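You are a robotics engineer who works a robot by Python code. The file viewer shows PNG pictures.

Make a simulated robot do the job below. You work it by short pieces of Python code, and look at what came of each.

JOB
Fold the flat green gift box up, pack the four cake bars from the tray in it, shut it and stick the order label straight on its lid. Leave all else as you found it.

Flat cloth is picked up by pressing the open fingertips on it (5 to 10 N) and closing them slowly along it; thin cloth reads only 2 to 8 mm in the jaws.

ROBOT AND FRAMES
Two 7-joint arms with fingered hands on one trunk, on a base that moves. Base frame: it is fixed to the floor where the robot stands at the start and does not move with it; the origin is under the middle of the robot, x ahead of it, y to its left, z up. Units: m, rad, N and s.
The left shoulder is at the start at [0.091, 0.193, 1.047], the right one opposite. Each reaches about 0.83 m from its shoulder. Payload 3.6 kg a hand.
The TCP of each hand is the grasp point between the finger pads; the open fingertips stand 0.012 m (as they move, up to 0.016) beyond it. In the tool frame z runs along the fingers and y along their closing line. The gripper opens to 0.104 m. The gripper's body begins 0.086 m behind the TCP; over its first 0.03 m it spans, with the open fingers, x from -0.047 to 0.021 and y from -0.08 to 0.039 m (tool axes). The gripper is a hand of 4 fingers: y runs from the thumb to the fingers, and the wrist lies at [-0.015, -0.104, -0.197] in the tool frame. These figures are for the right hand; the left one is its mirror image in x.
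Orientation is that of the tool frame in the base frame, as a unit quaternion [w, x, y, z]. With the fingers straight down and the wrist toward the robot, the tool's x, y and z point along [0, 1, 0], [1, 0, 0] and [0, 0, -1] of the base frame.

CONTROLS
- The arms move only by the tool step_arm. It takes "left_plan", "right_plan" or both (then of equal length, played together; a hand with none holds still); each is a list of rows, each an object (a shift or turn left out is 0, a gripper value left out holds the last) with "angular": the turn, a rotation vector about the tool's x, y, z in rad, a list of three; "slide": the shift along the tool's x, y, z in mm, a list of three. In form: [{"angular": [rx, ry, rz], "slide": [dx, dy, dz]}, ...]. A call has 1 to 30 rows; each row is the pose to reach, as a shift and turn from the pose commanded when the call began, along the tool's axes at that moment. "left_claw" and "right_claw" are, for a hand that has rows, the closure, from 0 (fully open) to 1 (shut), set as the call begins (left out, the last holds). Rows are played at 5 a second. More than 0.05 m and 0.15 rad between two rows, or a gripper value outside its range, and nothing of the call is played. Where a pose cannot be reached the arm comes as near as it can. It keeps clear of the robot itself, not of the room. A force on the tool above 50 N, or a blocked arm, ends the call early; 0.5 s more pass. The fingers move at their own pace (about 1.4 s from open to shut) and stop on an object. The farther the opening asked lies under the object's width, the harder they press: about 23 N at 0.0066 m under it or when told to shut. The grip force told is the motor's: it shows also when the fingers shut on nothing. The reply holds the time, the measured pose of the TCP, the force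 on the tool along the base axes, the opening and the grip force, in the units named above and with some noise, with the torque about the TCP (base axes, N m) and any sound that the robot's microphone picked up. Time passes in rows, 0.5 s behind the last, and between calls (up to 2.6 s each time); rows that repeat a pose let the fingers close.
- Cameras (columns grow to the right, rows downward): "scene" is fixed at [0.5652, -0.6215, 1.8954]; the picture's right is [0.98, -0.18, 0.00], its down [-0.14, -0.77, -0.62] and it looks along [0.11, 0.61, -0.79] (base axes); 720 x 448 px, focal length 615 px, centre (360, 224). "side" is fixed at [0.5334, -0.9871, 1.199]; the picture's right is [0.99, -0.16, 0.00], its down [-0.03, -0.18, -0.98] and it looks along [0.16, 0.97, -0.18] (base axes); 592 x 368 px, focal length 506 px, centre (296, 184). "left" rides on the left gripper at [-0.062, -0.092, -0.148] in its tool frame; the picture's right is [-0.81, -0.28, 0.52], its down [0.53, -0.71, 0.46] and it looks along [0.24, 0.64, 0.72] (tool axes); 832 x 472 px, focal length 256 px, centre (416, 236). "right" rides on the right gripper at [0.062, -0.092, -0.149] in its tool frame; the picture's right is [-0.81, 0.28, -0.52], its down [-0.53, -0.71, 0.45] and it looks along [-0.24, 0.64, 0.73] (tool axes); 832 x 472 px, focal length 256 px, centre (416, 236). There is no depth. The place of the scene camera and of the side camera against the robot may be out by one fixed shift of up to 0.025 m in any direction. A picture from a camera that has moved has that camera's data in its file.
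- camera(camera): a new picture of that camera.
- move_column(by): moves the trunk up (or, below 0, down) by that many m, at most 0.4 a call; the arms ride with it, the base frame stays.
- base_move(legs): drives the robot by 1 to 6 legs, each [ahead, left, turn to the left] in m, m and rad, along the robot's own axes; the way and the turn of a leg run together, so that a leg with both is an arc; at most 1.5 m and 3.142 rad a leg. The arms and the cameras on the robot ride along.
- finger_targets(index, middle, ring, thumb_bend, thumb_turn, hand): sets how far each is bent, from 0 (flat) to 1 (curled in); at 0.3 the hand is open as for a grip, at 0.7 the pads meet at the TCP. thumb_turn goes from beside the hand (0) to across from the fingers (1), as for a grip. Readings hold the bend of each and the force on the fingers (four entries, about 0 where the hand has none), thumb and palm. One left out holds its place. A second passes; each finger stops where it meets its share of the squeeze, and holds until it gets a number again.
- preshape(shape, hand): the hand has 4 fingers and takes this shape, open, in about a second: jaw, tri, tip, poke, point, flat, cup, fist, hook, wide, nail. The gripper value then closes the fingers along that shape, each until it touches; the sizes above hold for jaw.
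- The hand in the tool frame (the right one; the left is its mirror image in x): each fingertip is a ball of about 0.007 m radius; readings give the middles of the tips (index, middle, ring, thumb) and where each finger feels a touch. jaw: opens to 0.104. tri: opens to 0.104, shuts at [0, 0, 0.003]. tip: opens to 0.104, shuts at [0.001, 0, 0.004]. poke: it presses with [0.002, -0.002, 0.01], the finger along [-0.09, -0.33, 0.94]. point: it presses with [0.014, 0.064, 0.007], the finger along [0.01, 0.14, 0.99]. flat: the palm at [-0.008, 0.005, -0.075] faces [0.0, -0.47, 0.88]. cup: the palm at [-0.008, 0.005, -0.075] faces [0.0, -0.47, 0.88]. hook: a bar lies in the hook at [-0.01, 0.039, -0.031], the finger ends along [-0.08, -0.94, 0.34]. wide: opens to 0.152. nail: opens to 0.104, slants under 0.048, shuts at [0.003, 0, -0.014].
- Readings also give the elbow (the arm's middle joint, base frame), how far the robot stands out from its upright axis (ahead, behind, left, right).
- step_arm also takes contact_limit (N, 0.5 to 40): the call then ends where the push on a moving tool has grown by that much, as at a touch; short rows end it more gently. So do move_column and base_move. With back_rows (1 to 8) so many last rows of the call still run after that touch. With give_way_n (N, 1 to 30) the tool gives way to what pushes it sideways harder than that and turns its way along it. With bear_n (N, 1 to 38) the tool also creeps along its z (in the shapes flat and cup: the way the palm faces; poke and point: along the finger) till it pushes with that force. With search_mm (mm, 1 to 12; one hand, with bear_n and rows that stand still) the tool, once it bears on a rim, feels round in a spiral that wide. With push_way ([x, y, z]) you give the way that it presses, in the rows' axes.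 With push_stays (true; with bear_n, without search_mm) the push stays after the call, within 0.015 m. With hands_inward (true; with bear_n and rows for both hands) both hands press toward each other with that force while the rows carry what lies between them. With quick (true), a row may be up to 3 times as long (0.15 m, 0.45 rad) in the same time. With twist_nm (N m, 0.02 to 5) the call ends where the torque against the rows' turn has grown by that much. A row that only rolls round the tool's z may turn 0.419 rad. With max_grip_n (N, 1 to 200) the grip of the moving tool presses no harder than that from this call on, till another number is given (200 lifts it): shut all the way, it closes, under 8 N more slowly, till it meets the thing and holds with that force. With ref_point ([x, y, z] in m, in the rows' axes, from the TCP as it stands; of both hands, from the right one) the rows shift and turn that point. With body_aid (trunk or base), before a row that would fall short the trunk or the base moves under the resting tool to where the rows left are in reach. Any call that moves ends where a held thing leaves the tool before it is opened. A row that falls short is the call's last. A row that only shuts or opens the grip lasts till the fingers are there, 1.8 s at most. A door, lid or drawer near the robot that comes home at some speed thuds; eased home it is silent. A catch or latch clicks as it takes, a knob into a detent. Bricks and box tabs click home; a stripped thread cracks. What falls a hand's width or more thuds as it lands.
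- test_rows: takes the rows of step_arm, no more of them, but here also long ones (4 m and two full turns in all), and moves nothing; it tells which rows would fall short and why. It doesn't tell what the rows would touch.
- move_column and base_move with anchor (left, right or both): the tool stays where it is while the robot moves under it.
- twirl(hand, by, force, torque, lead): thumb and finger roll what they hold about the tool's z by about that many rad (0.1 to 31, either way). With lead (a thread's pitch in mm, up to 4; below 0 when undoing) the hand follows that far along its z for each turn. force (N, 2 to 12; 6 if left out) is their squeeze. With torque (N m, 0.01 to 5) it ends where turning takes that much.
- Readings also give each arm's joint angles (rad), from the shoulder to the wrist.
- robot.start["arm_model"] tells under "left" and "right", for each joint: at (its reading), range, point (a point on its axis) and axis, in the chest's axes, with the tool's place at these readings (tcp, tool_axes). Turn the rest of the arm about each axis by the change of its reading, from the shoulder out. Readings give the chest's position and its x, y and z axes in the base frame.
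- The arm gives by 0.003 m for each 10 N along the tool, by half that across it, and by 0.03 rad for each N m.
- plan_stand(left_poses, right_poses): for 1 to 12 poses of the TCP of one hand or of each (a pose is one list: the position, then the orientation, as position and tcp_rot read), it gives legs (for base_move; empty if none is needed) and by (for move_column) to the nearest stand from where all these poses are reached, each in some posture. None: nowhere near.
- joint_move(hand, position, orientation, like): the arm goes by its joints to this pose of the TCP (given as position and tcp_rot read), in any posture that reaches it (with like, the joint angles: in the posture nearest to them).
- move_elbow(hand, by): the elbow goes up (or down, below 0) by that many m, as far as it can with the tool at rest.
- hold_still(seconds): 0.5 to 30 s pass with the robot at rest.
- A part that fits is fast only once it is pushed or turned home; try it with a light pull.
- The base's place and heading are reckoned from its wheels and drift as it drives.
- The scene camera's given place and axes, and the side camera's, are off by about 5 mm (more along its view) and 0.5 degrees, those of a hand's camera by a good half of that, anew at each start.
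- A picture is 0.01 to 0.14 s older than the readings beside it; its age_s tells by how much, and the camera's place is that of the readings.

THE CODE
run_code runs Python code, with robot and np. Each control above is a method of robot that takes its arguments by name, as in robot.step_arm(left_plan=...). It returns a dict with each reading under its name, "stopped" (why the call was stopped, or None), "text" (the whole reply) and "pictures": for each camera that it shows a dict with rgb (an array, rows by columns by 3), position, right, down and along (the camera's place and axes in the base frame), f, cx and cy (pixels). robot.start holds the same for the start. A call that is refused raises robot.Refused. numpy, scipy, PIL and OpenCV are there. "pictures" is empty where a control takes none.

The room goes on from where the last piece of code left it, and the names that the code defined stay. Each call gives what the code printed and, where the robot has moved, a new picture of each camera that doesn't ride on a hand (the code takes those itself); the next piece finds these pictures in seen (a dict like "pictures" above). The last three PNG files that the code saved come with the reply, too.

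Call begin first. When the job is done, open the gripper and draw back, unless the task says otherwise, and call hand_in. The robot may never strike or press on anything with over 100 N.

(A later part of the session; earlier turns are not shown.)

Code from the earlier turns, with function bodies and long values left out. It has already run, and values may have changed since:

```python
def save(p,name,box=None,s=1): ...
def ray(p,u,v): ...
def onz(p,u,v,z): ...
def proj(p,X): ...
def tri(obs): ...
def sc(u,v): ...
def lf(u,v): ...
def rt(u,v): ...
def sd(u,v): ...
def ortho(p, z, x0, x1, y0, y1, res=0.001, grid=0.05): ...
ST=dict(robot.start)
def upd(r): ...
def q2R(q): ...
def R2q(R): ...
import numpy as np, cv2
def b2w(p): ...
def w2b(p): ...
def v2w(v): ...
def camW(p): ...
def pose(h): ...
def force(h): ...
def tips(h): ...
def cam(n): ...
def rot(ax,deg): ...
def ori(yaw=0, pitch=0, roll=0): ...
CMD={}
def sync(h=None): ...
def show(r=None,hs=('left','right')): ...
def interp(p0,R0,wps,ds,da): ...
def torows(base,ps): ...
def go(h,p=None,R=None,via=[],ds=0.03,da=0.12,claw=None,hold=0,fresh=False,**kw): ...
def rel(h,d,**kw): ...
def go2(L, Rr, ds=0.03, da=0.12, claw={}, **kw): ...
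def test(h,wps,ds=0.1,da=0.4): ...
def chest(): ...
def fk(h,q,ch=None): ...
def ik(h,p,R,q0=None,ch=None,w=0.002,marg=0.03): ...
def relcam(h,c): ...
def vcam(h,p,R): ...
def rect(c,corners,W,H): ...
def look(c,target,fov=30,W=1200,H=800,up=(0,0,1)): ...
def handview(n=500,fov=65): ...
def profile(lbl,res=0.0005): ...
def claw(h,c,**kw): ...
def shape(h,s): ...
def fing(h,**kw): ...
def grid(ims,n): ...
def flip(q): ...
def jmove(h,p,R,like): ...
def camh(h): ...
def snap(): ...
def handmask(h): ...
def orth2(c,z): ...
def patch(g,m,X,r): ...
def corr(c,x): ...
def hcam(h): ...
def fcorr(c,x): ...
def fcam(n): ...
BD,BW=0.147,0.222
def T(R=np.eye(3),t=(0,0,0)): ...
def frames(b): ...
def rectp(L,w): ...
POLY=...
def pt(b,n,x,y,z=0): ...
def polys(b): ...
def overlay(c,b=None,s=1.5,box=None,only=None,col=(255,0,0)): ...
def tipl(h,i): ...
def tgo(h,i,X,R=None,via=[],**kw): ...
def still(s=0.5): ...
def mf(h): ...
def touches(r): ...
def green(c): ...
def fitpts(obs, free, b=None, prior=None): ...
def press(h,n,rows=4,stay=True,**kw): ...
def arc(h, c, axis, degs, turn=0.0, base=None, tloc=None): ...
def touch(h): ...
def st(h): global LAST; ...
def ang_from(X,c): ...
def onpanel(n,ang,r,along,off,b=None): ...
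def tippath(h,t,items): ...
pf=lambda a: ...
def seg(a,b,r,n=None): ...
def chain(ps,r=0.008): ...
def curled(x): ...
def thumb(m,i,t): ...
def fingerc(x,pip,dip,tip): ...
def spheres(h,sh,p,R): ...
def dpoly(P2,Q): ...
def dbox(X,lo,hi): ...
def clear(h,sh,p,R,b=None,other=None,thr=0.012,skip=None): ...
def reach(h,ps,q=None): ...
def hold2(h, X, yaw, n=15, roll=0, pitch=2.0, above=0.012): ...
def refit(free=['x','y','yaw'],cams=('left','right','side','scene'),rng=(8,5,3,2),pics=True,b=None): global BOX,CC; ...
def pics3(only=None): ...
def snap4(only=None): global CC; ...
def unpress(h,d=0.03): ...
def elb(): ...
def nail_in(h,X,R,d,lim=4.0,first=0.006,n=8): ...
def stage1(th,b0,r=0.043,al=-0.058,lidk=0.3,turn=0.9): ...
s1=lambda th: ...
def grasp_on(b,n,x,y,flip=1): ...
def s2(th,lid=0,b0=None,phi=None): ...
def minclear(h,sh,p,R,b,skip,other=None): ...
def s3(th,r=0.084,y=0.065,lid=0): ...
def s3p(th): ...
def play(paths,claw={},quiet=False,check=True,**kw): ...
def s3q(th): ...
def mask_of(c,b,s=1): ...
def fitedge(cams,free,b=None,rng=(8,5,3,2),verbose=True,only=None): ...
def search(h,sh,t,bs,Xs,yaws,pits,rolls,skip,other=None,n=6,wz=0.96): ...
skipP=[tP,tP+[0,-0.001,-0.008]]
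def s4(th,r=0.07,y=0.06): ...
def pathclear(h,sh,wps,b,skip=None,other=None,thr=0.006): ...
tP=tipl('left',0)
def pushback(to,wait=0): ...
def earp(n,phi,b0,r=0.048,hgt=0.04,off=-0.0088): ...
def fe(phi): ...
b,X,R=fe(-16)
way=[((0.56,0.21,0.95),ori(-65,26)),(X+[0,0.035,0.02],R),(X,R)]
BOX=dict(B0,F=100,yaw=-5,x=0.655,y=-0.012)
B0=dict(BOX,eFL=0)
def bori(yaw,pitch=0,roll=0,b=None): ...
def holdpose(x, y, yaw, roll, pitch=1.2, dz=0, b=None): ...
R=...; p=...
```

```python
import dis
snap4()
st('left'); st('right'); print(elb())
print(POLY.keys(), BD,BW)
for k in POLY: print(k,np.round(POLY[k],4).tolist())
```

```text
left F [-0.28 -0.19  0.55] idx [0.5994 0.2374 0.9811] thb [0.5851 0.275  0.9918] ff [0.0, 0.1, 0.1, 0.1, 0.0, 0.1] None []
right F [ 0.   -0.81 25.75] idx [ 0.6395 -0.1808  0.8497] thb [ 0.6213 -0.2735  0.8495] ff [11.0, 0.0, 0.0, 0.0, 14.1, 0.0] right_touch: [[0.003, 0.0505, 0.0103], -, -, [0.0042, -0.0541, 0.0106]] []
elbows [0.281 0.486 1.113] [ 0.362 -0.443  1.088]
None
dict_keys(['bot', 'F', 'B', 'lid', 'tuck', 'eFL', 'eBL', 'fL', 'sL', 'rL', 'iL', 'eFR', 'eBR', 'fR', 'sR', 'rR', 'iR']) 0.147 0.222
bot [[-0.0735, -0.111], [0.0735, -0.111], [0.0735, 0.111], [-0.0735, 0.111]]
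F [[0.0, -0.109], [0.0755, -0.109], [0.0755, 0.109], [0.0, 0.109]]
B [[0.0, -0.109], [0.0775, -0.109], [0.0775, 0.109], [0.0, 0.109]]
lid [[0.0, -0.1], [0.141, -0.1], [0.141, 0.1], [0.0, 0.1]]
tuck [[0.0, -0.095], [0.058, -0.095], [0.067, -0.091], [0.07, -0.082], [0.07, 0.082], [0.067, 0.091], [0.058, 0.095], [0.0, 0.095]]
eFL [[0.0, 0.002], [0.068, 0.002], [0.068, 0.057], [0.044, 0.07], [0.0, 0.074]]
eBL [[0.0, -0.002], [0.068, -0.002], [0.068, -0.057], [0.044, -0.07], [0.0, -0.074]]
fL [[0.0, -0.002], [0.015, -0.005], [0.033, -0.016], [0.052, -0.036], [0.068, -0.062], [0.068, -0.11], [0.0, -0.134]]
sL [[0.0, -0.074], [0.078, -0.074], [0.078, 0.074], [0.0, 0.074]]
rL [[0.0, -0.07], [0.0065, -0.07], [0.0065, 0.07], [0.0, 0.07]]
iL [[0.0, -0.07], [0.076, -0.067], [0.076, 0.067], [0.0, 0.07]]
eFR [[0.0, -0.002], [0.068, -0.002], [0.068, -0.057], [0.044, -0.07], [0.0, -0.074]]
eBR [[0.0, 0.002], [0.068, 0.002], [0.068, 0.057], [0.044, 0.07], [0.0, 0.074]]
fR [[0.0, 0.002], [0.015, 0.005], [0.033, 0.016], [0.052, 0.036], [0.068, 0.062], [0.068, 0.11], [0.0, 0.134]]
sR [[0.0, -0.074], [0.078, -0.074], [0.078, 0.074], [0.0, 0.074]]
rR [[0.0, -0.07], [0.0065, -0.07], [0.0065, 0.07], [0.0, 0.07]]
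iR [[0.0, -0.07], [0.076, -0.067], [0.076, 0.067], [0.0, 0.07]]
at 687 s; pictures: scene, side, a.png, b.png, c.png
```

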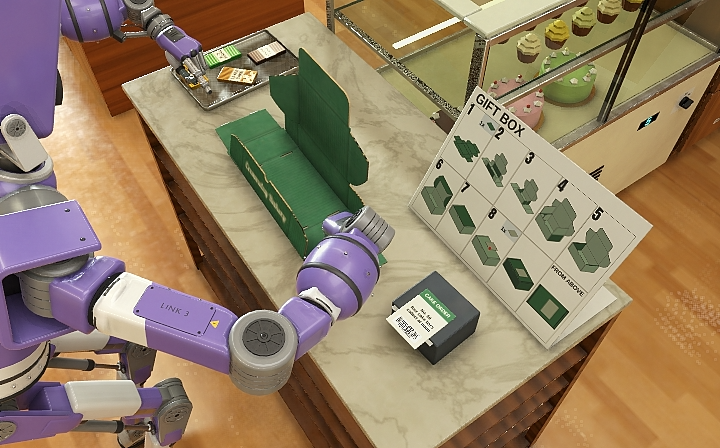

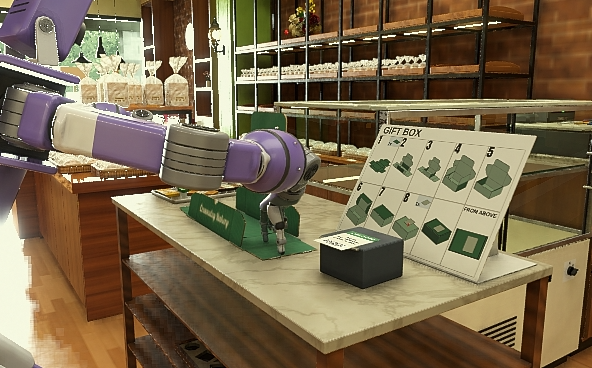

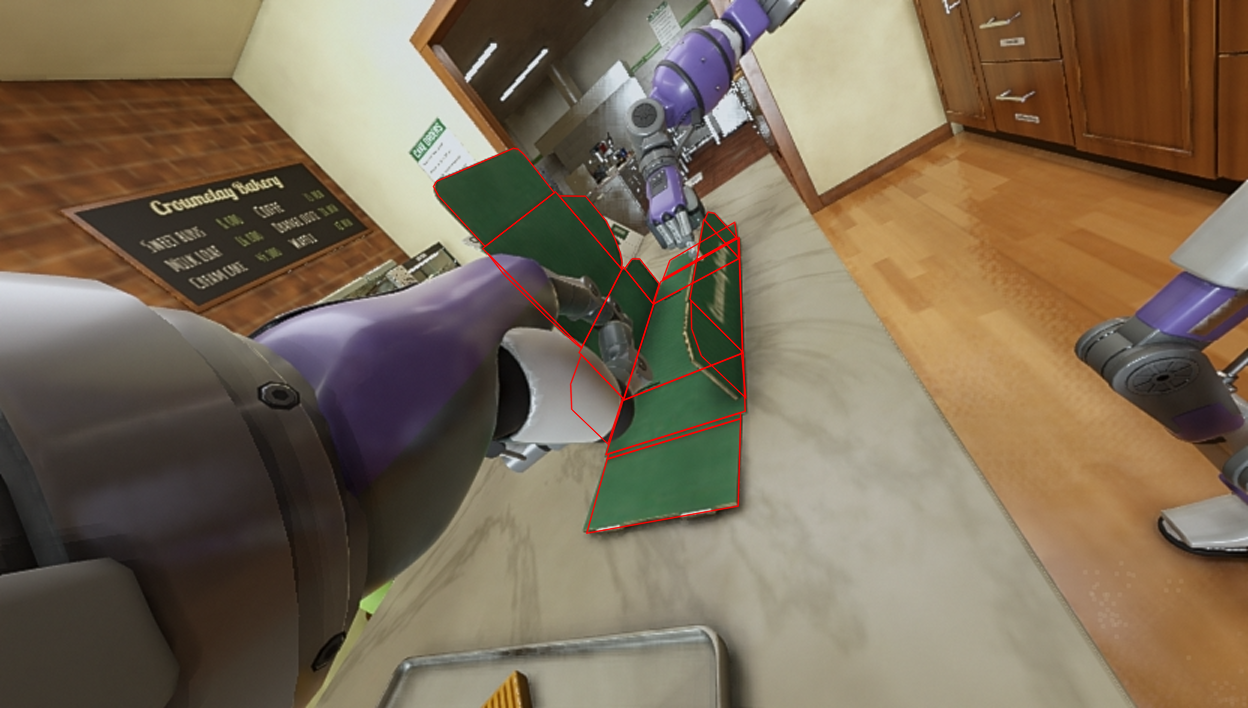

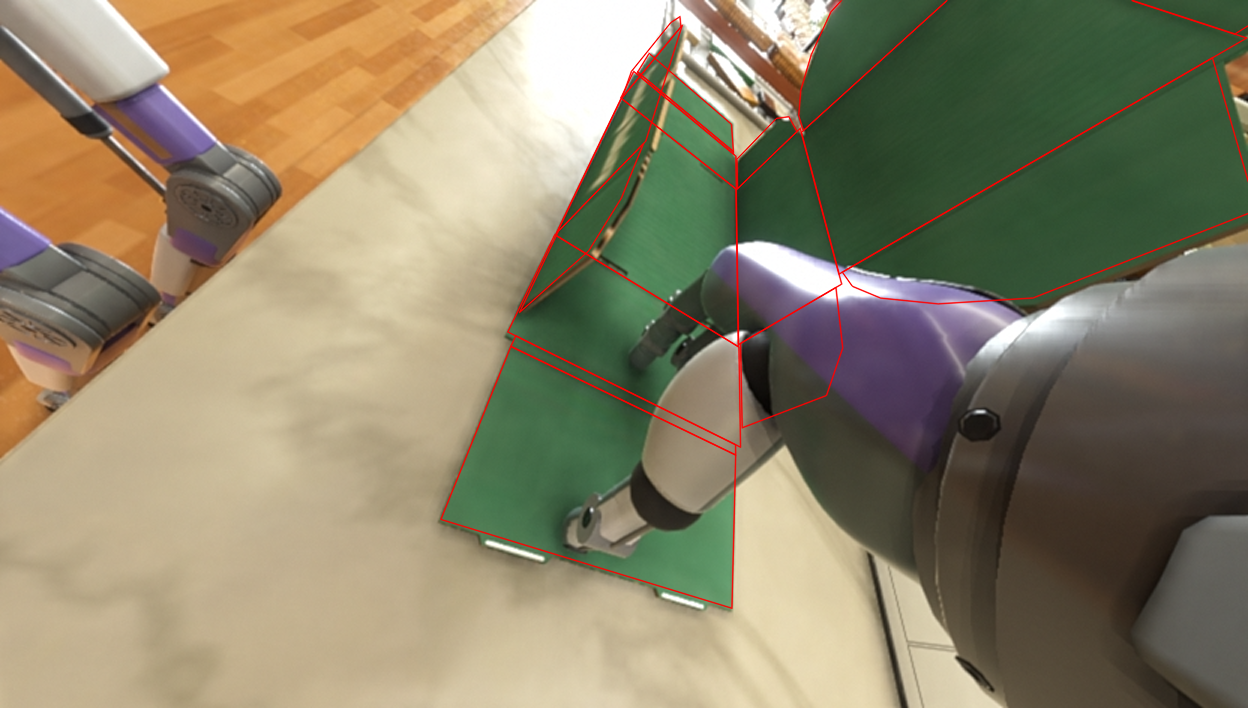

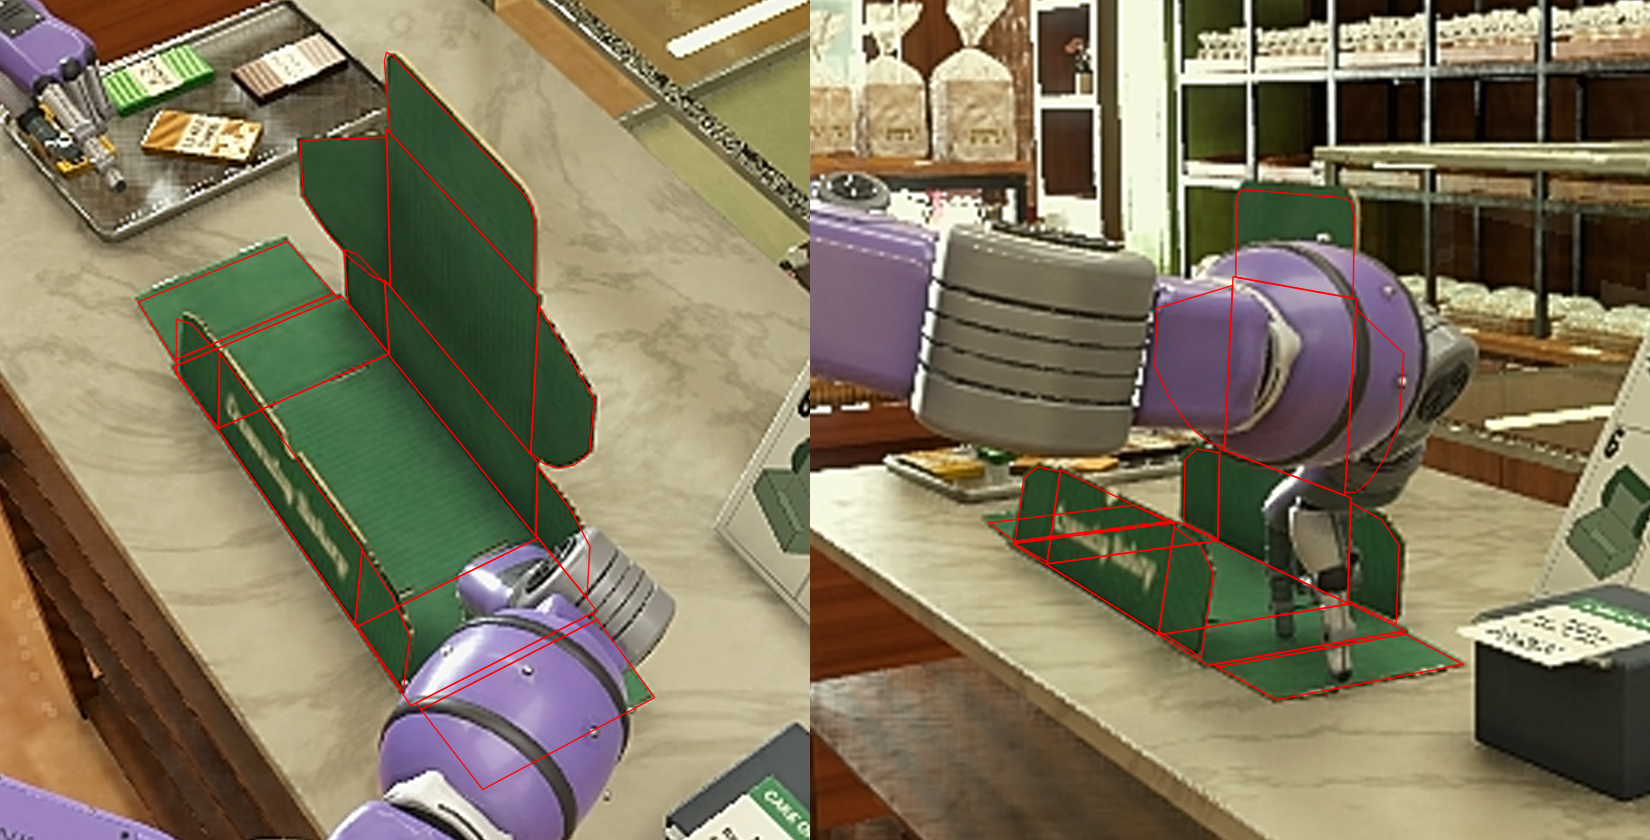

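```python
np.set_printoptions(precision=4,suppress=True,linewidth=160)
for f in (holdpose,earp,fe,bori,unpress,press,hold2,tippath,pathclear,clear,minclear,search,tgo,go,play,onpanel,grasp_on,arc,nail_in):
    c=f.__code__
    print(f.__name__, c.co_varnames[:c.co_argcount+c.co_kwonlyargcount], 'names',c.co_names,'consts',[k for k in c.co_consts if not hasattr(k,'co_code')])
print(holdpose(-BD/2+0.025,-0.035,90,10))
print(fe(0),fe(90))
print(earp('eFL',0,B0),earp('eFL',90,B0))
print(tP,skipP)
```

```text
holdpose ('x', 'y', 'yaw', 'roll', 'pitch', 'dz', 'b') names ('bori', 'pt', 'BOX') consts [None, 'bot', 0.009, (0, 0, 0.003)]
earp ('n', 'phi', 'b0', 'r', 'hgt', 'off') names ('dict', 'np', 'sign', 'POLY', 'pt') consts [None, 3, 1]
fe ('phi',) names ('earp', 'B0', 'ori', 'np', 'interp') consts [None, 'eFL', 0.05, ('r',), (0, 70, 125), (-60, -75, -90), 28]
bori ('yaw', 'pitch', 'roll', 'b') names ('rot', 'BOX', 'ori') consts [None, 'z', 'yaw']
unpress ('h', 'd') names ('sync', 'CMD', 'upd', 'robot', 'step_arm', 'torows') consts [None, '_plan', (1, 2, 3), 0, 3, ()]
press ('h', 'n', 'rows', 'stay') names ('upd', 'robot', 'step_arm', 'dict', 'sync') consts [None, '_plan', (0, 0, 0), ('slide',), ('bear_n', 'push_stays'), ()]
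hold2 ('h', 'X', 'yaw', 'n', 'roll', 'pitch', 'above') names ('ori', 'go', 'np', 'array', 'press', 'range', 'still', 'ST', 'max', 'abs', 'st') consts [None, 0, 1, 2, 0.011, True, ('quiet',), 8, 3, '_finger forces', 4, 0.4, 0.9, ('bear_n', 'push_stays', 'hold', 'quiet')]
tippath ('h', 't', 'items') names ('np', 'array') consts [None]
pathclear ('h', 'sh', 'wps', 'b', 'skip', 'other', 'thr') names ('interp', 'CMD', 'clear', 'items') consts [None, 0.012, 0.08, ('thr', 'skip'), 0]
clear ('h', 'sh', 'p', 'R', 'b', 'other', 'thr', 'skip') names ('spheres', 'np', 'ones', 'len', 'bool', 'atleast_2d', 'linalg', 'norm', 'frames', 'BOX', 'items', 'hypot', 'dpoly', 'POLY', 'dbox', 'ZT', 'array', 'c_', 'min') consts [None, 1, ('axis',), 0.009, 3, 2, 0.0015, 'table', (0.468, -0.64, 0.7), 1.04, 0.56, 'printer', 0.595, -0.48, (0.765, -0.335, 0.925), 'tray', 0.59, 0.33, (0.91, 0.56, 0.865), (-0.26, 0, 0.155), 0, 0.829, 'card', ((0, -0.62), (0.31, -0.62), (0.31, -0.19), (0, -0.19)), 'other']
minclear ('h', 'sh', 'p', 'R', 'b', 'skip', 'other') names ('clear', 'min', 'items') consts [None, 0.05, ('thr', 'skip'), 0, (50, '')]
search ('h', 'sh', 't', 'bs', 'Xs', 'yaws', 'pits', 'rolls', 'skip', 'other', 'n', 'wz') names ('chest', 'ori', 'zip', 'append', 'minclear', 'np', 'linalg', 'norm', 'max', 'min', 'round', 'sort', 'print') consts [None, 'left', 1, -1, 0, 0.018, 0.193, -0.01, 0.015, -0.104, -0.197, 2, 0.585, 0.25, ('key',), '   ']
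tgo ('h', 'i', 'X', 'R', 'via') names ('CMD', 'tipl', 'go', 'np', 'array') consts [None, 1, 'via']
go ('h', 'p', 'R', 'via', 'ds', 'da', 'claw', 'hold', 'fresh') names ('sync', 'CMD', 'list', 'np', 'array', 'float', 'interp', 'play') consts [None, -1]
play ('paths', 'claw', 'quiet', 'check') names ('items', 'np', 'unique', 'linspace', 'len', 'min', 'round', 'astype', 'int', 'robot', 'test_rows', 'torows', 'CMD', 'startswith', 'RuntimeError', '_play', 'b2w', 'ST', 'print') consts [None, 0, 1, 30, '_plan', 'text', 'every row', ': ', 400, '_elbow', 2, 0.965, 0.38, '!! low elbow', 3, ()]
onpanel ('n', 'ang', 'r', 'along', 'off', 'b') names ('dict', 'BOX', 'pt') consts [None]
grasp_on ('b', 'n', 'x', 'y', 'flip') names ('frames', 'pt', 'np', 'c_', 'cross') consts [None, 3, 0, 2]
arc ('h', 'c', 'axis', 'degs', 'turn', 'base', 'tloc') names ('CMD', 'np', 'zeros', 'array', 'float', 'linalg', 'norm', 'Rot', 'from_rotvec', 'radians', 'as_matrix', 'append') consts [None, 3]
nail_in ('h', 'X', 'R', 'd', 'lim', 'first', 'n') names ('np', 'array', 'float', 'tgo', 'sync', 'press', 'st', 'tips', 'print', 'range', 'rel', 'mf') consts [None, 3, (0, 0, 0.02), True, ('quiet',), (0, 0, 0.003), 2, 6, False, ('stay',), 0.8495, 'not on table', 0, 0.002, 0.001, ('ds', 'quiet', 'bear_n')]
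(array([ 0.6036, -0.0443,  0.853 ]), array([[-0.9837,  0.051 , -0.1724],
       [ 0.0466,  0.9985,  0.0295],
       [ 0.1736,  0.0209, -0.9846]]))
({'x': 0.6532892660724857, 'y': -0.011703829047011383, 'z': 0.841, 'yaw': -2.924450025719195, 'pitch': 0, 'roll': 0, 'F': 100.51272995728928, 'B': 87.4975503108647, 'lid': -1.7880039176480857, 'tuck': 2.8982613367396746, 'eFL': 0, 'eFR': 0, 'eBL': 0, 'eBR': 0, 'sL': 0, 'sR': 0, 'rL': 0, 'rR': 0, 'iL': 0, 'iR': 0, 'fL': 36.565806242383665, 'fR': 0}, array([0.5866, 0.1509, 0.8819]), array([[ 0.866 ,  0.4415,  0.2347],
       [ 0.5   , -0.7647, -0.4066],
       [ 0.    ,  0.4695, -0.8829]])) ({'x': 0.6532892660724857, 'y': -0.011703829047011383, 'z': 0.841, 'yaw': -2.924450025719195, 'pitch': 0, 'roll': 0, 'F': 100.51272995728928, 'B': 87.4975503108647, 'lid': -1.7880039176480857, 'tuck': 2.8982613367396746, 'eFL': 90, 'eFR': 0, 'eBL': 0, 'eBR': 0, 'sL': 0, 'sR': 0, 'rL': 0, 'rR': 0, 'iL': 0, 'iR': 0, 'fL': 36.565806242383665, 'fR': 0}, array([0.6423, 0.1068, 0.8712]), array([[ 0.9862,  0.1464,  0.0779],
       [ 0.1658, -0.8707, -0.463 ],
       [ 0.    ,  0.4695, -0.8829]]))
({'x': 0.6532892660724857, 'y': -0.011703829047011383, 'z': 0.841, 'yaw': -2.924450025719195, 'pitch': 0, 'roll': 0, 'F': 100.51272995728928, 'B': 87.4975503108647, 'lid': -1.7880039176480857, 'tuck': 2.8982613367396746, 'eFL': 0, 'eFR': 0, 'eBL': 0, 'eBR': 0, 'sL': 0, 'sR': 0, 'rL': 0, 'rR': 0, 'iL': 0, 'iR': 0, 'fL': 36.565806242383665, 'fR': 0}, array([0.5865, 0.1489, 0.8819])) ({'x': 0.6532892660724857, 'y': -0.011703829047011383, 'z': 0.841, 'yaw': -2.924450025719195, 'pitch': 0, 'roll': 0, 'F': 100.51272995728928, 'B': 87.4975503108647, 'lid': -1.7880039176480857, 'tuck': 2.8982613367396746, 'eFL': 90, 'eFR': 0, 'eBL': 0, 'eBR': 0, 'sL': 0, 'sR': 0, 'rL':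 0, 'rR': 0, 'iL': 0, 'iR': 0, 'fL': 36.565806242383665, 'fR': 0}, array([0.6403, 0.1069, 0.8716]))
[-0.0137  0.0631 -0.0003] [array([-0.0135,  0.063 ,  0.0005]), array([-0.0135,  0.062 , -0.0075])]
at 687 s; pictures: none, as the robot has not moved
```

```python
unpress('right',0.06); sync()
claw('right',0.0) if False else None
print(ST.get('right_opening'), tips('right'))
p,R=holdpose(-BD/2+0.025,-0.035,90,10)
for c_ in ('tip','tip1'):
    for roll in (10,0,-8,-13):
        p,R=holdpose(-BD/2+0.025,-0.035,90,roll)
        for Fa in (100,90,85):
            b=dict(BOX); b['F']=Fa
            print(c_,roll,Fa,clear('right',c_,p,R,b,thr=0.01))
```

```text
0.0784 [[ 0.6351 -0.1822  0.8948]
 [ 0.6361 -0.2328  0.9461]
 [ 0.6517 -0.2374  0.954 ]
 [ 0.6196 -0.2734  0.8952]]
tip 10 100 {'bot': (0, [0, -59, 2]), 'F': (6, [1, -41, -63]), 'table': (2, [0, -59, 2])}
tip 10 90 {'bot': (0, [0, -59, 2]), 'table': (2, [0, -59, 2])}
tip 10 85 {'bot': (0, [0, -59, 2]), 'table': (2, [0, -59, 2])}
tip 0 100 {'bot': (0, [0, -59, 2]), 'F': (-5, [1, -41, -63]), 'table': (2, [0, -59, 2])}
tip 0 90 {'bot': (0, [0, -59, 2]), 'F': (8, [1, -41, -63]), 'table': (2, [0, -59, 2])}
tip 0 85 {'bot': (0, [0, -59, 2]), 'table': (2, [0, -59, 2])}
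tip -8 100 {'bot': (0, [0, -59, 2]), 'F': (-14, [1, -41, -63]), 'table': (2, [0, -59, 2])}
tip -8 90 {'bot': (0, [0, -59, 2]), 'F': (-2, [1, -39, -69]), 'table': (2, [0, -59, 2])}
tip -8 85 {'bot': (0, [0, -59, 2]), 'F': (4, [1, -39, -69]), 'table': (2, [0, -59, 2])}
tip -13 100 {'bot': (0, [0, -59, 2]), 'F': (-16, [0, -43, -56]), 'table': (2, [0, -59, 2])}
tip -13 90 {'bot': (0, [0, -59, 2]), 'F': (-9, [1, -39, -69]), 'table': (2, [0, -59, 2])}
tip -13 85 {'bot': (0, [0, -59, 2]), 'F': (-2, [1, -39, -69]), 'table': (2, [0, -59, 2])}
tip1 10 100 {'bot': (0, [2, 5, 4]), 'F': (6, [1, -27, -62]), 'table': (2, [2, 5, 4])}
tip1 10 90 {'bot': (0, [2, 5, 4]), 'table': (2, [2, 5, 4])}
tip1 10 85 {'bot': (0, [2, 5, 4]), 'table': (2, [2, 5, 4])}
tip1 0 100 {'bot': (0, [2, 5, 4]), 'F': (-5, [1, -27, -62]), 'table': (2, [2, 5, 4])}
tip1 0 90 {'bot': (0, [2, 5, 4]), 'F': (8, [1, -27, -62]), 'table': (2, [2, 5, 4])}
tip1 0 85 {'bot': (0, [2, 5, 4]), 'table': (2, [2, 5, 4])}
tip1 -8 100 {'bot': (-1, [2, 5, 4]), 'F': (-14, [1, -27, -62]), 'table': (2, [2, 5, 4])}
tip1 -8 90 {'bot': (-1, [2, 5, 4]), 'F': (-2, [1, -28, -69]), 'table': (2, [2, 5, 4])}
tip1 -8 85 {'bot': (-1, [2, 5, 4]), 'F': (4, [1, -28, -69]), 'table': (2, [2, 5, 4])}
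tip1 -13 100 {'bot': (-1, [2, 5, 4]), 'F': (-16, [0, -26, -56]), 'table': (2, [2, 5, 4])}
tip1 -13 90 {'bot': (-1, [2, 5, 4]), 'F': (-8, [1, -28, -69]), 'table': (2, [2, 5, 4])}
tip1 -13 85 {'bot': (-1, [2, 5, 4]), 'F': (-2, [1, -28, -69]), 'table': (2, [2, 5, 4])}
at 688 s; pictures: scene, side
```

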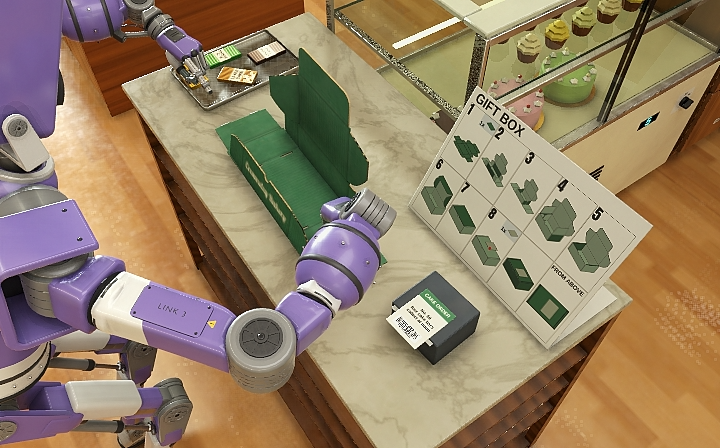

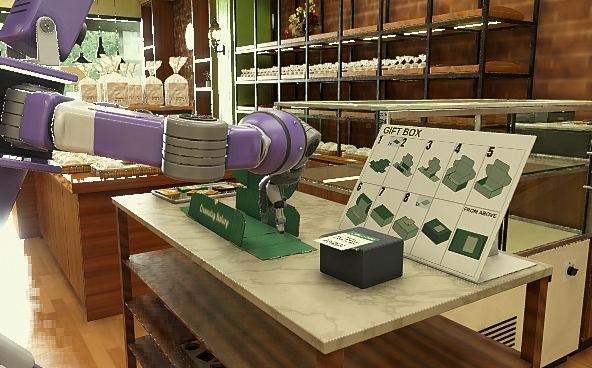

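```python
claw('right',0.0)
p,R=holdpose(-BD/2+0.025,-0.035,90,10)
wps=[(CMD['right'][0]+[0.0,0,0.02],CMD['right'][1]),(p+[0.025,0,0.05],R),(p+[0.012,0,0.02],R),(p+[0,0,0.006],R)]
print(pathclear('right','tip',wps,BOX))
go('right',wps[-1][0],R,via=wps[:-1])
st('right')
```

```text
{'bot': (6, [0, -59, 2]), 'F': (5, [0, -43, -56])}
  > right joints allow a turn about the tool's z of: [3.665, -2.094]
right p [ 0.6035 -0.0457  0.8603] z [-0.17  0.03 -0.98] y [0.05 1.   0.02] F [-0.6 -0.6 -0.2] open 0.1037 ff [0.1, 0.1, 0.1, 0.1, 0.1, 0.0]
right F [-0.01  0.16 -0.1 ] idx [0.6065 0.0123 0.8593] thb [ 0.6006 -0.1041  0.858 ] ff [0.0, 0.1, 0.0, 0.0, 0.1, 0.1] None []
at 692 s; pictures: scene, side
```

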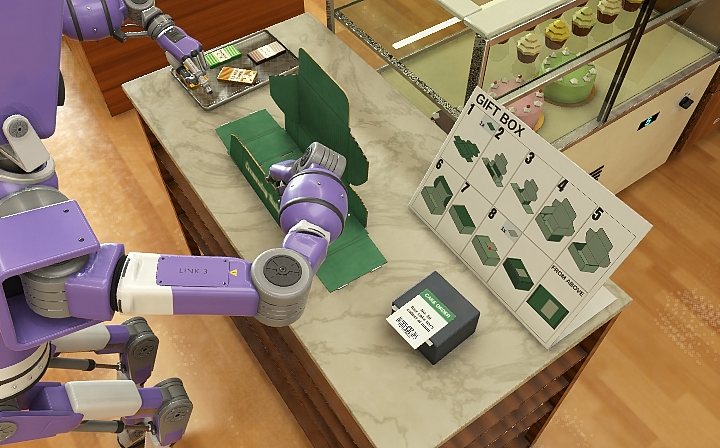

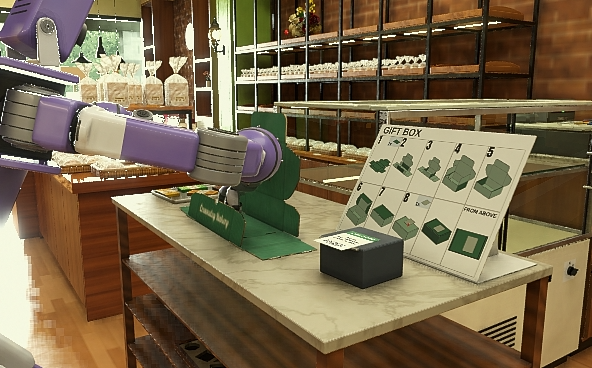

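```python
press('right',14,rows=8); st('right')
pm,Rm=CMD['right']
tp=tips('right'); c=(tp[0]+tp[3])/2; ax=tp[0]-tp[3]
print(c,ax)
wps=arc('right',c,ax,[-7,-14,-20],1.0)
for w in wps: print(w[0],w[1][:,2])
```

```text
right F [ 2.    1.16 13.69] idx [0.6061 0.0138 0.8474] thb [ 0.6011 -0.1046  0.8475] ff [2.6, 0.0, 0.0, 0.0, 11.0, 0.0] right_touch: [[-0.001, 0.0589, 0.0068], -, -, [-0.0014, -0.0597, 0.0071]] []
[ 0.6036 -0.0454  0.8475] [ 0.005   0.1184 -0.0001]
[ 0.6043 -0.0452  0.8487] [-0.05    0.0163 -0.9986]
[ 0.6042 -0.0452  0.8488] [ 0.0719  0.0111 -0.9973]
[ 0.604  -0.0452  0.8488] [ 0.1757  0.0067 -0.9844]
at 695 s; pictures: scene, side
```

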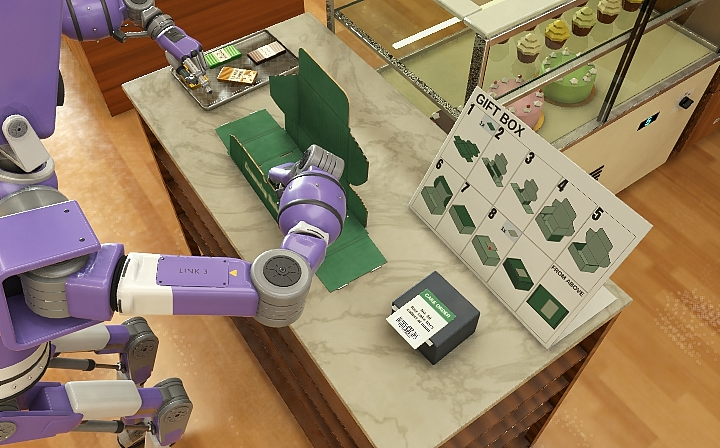

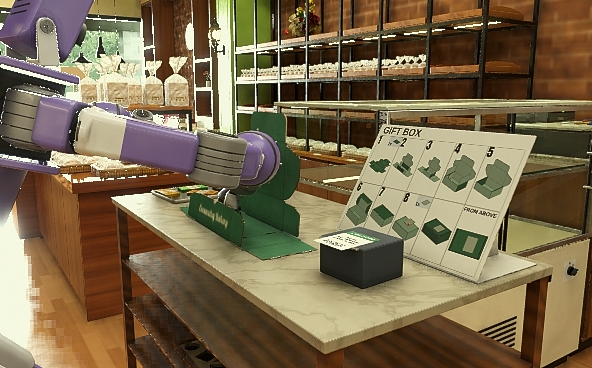

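```python
wps=[(w[0],rot('x',-0.5)@w[1]) for w in wps]
go('right',wps[-1][0],wps[-1][1],via=wps[:-1],da=0.06,bear_n=18,push_stays=True,hold=2)
sync(); st('right')
BOX['F']=88
refit(['x','y','yaw','F'])
```

```text
> right joints allow a turn about the tool's z of: [2.094, -2.793]
right p [ 0.6007 -0.0393  0.849 ] z [ 0.17  0.02 -0.99] y [0.04 1.   0.03] F [ 0.2  4.8 18.2] open 0.0948 ff [10.9, 0.0, 0.0, 0.1, 6.9, 0.0]
right F [-0.36  4.78 17.78] idx [0.6031 0.0167 0.8474] thb [ 0.5981 -0.1029  0.848 ] ff [10.6, 0.0, 0.0, 0.1, 7.2, 0.0] right_touch: [[0.0027, 0.0612, 0.0076], -, -, [0.0014, -0.064, 0.0039]] []
{'x': 0.6533, 'y': -0.0097, 'yaw': -3.0, 'F': 77.0} n [238, 76, 338, 233] med 0.37
at 700 s; pictures: scene, side, a.png, b.png, c.png
```

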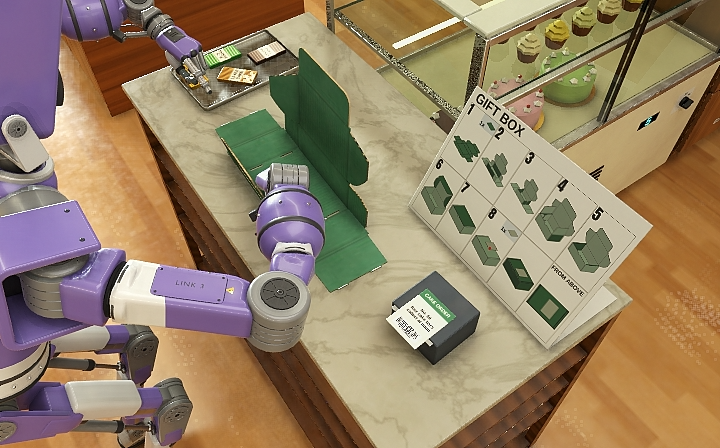

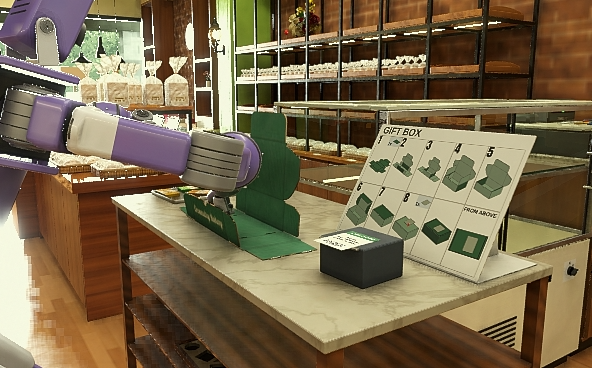

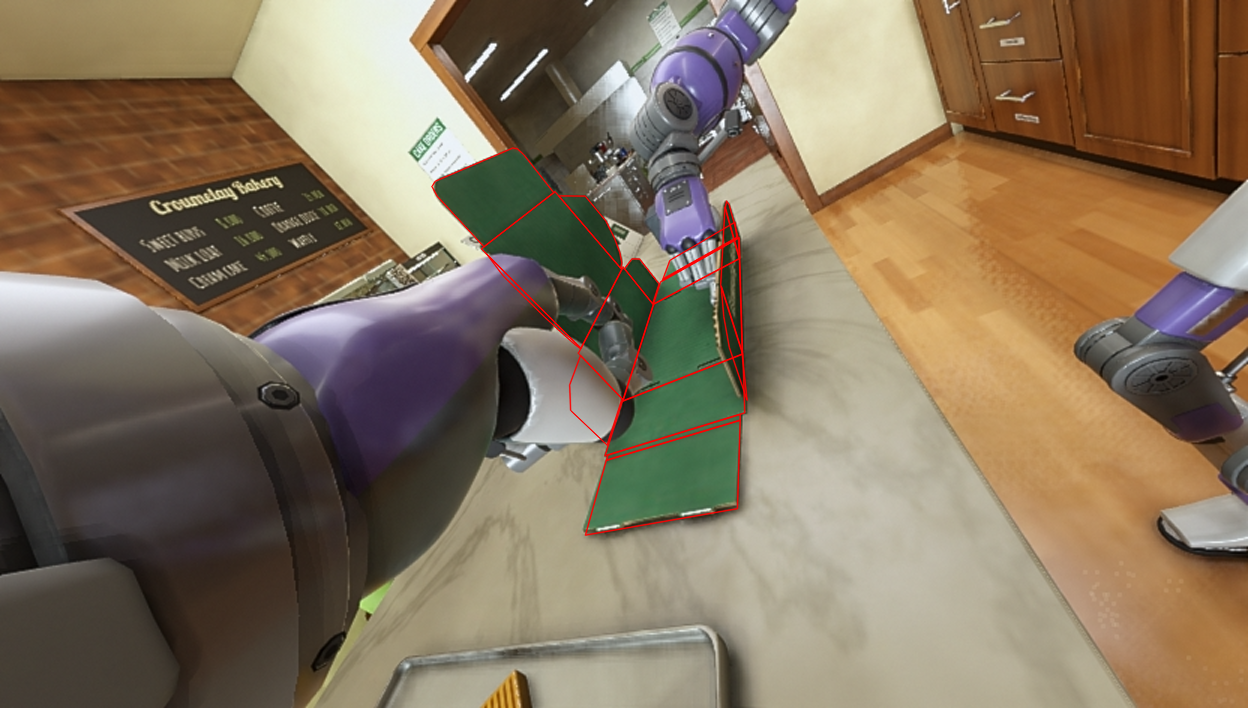

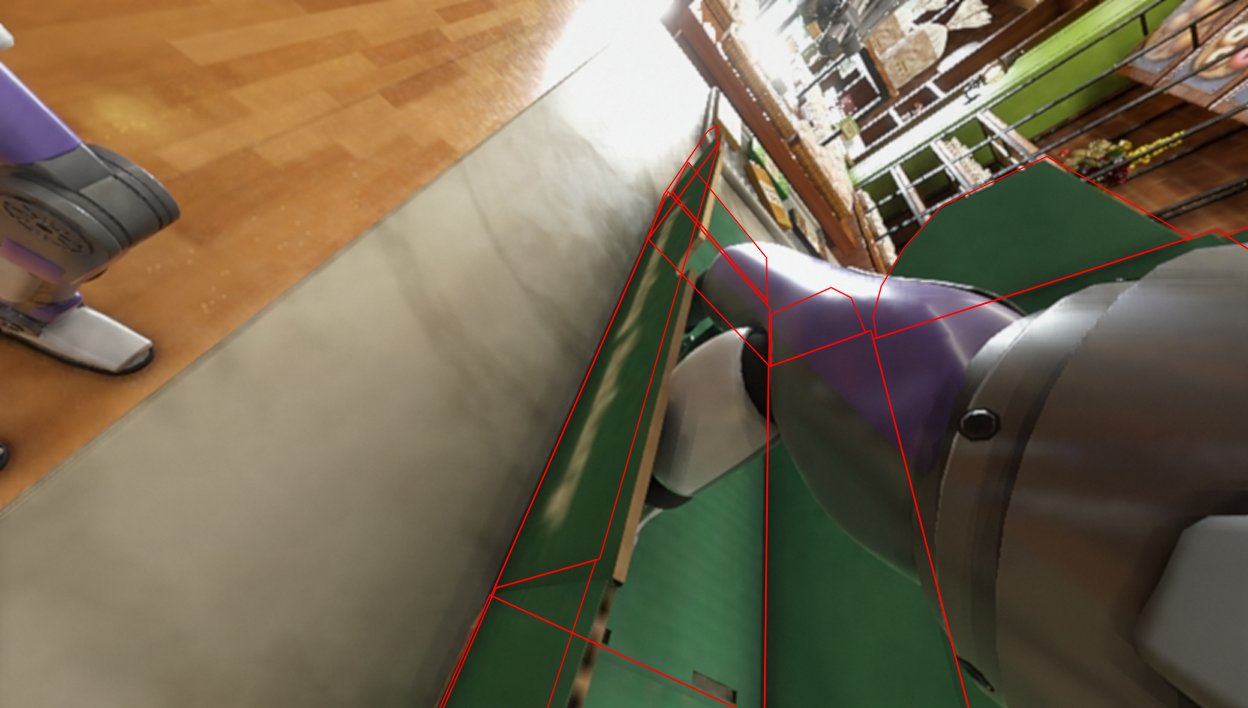

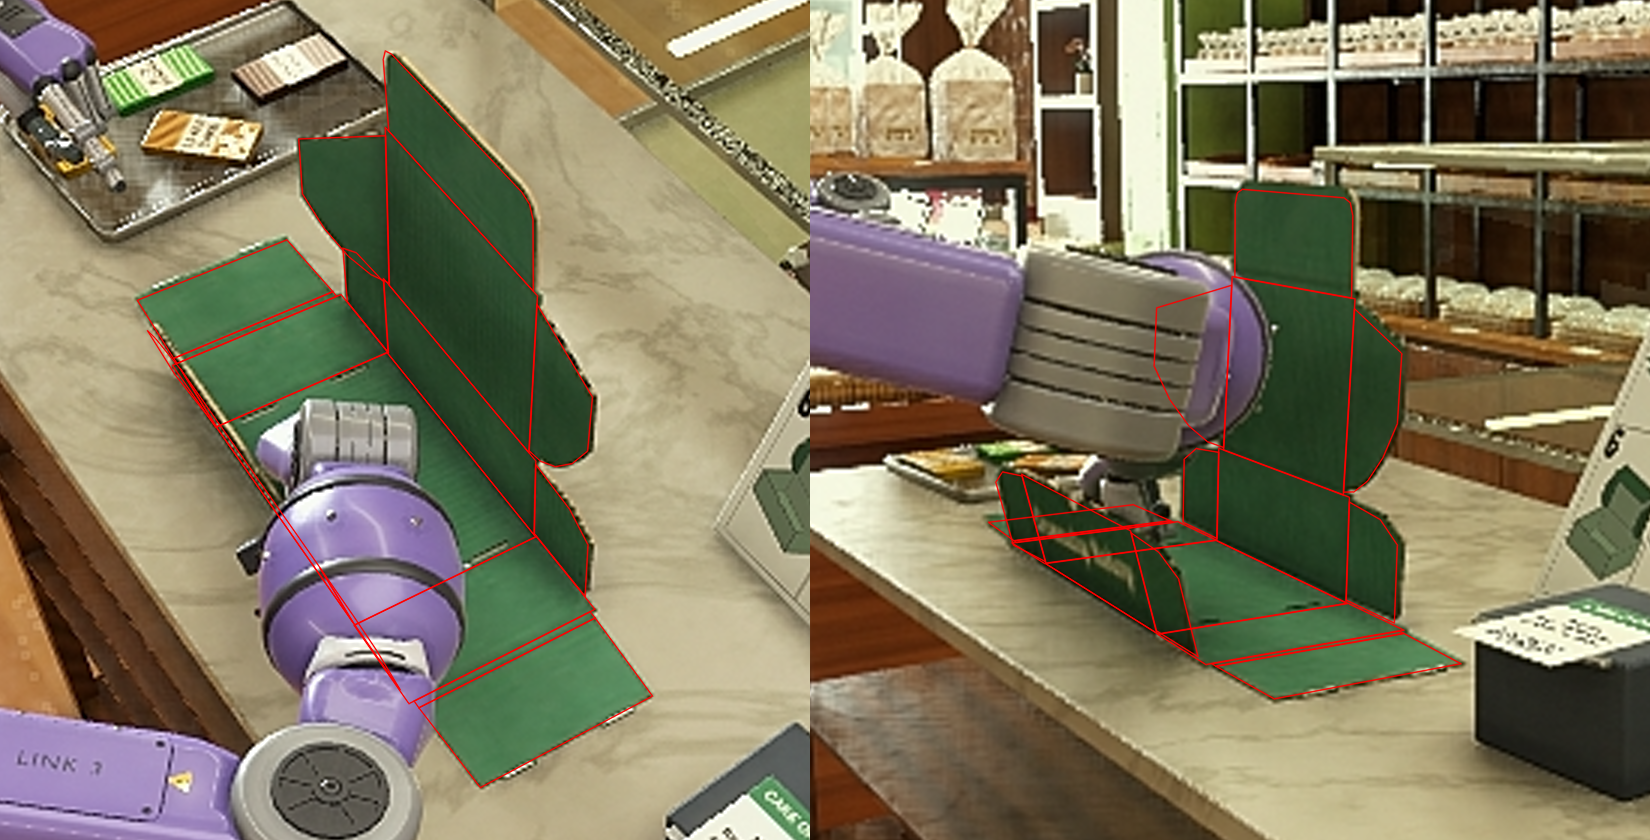

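```python
BOX['F']=79.5
B0=dict(BOX); B0['eFL']=0
def fe(phi,hgt=0.03,r=0.05,pit=25):
    b,X=earp('eFL',phi,B0,r=r,hgt=hgt)
    return b,X,ori(np.interp(phi,(0,70,125),(-60,-75,-90)),pit)
oth=spheres('right','tip',*pose('right'))
for phi in (-15,0,20,40,60,80,100,115,130):
    b,X,R=fe(phi)
    p=X-R@tP
    print(phi,X,clear('left','point',p,R,b,other=oth,skip=skipP,thr=0.012))
```

```text
Traceback (most recent call last):
  File "code83", line 11, in <module>
    print(phi,X,clear('left','point',p,R,b,other=oth,skip=skipP,thr=0.012))
                ~~~~~^^^^^^^^^^^^^^^^^^^^^^^^^^^^^^^^^^^^^^^^^^^^^^^^^^^^^
TypeError: spheres() missing 1 required positional argument: 'R'
at 700 s; pictures: none, as the robot has not moved
```

```python
def tryo(o):
    try:
        b,X,R=fe(0); clear('left','point',X-R@tP,R,b,other=o,skip=skipP); return True
    except Exception as e: print(e); return False
oth=('right','tip')+tuple(pose('right'))
print(tryo(oth))
for phi in (-15,0,20,40,60,80,100,115,130):
    b,X,R=fe(phi)
    p=X-R@tP
    print(phi,X,clear('left','point',p,R,b,other=oth,skip=skipP,thr=0.012))
```

```text
True
-15 [0.5616 0.1503 0.8666] {'eFL': (0, [-13, 57, -16])}
0 [0.5742 0.1536 0.8689] {'eFL': (2, [-13, 57, -16])}
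20 [0.5915 0.1527 0.8721] {'eFL': (5, [-13, 57, -16])}
40 [0.6074 0.1458 0.8751] {'eFL': (8, [-13, 57, -16])}
60 [0.6201 0.1338 0.8776] {'eFL': (9, [-13, 57, -16])}
80 [0.628  0.1181 0.8792] {'eFL': (10, [-13, 57, -16])}
100 [0.63   0.1006 0.8797] {'eFL': (11, [-13, 57, -16])}
115 [0.6276 0.0876 0.8794] {'eFL': (10, [-13, 57, -16])}
130 [0.622  0.0756 0.8785] {'eFL': (10, [-13, 57, -16])}
at 700 s; pictures: none, as the robot has not moved
```

```python
b,X,R=fe(-22)
p=X-R@tP
wps=[(p+[-0.01,0.01,0.07],R),(p,R)]
print(pathclear('left','point',wps,B0,skip=skipP,other=oth))
go('left',p,R,via=wps[:-1],quiet=True); st('left')
def earpush(h,f,phis,t,lim=6):
    for ph in phis:
        items=[f(q) for q in ph]
        wps=[(X-R@t,R) for b,X,R in items]
        go(h,wps[-1][0],wps[-1][1],via=wps[:-1],ds=0.008,quiet=True,hold=1)
        F=force(h)
        print(ph[-1],end=' '); st(h)
        if np.linalg.norm(F)>lim: print('abort'); return False
    return True
earpush('left',fe,[(-10,0,10),(20,30),(40,50),(60,)],tP)
BOX['eFL']=60
refit(['x','y','yaw','F','eFL'])
```

```text
{}
left F [-0.25 -0.76 -0.29] idx [0.5569 0.1498 0.8651] thb [0.5333 0.1824 0.8757] ff [0.1, 0.0, 0.0, 0.0, 0.0, 0.0] None []
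10 left F [-0.36  0.06  0.17] idx [0.5812 0.1563 0.8699] thb [0.5592 0.1889 0.8807] ff [0.6, 0.0, 0.0, 0.1, 0.0, 0.0] left_touch: [[-0.0095, 0.0688, 0.0056], -, -, -] []
30 left F [-1.11  0.46 -0.27] idx [0.6001 0.1514 0.8727] thb [0.5798 0.1856 0.8841] ff [1.1, 0.1, 0.0, 0.0, 0.0, 0.1] left_touch: [[-0.0104, 0.0693, 0.0048], -, -, -] []
50 left F [-0.37  0.92 -0.29] idx [0.6142 0.1426 0.8762] thb [0.5964 0.1795 0.8869] ff [1.1, 0.0, 0.1, 0.0, 0.0, 0.0] left_touch: [[-0.0104, 0.0685, 0.0059], -, -, -] []
60 left F [-0.49  0.6  -0.18] idx [0.6197 0.1378 0.8757] thb [0.604  0.1743 0.8873] ff [0.8, 0.0, 0.0, 0.0, 0.1, 0.0] left_touch: [[-0.0098, 0.0695, 0.0043], -, -, -] []
{'x': 0.6531, 'y': -0.0103, 'yaw': -3.0, 'F': 76.7, 'eFL': 56.3} n [292, 95, 314, 218] med 0.41
at 718 s; pictures: scene, side, a.png, b.png, c.png
```

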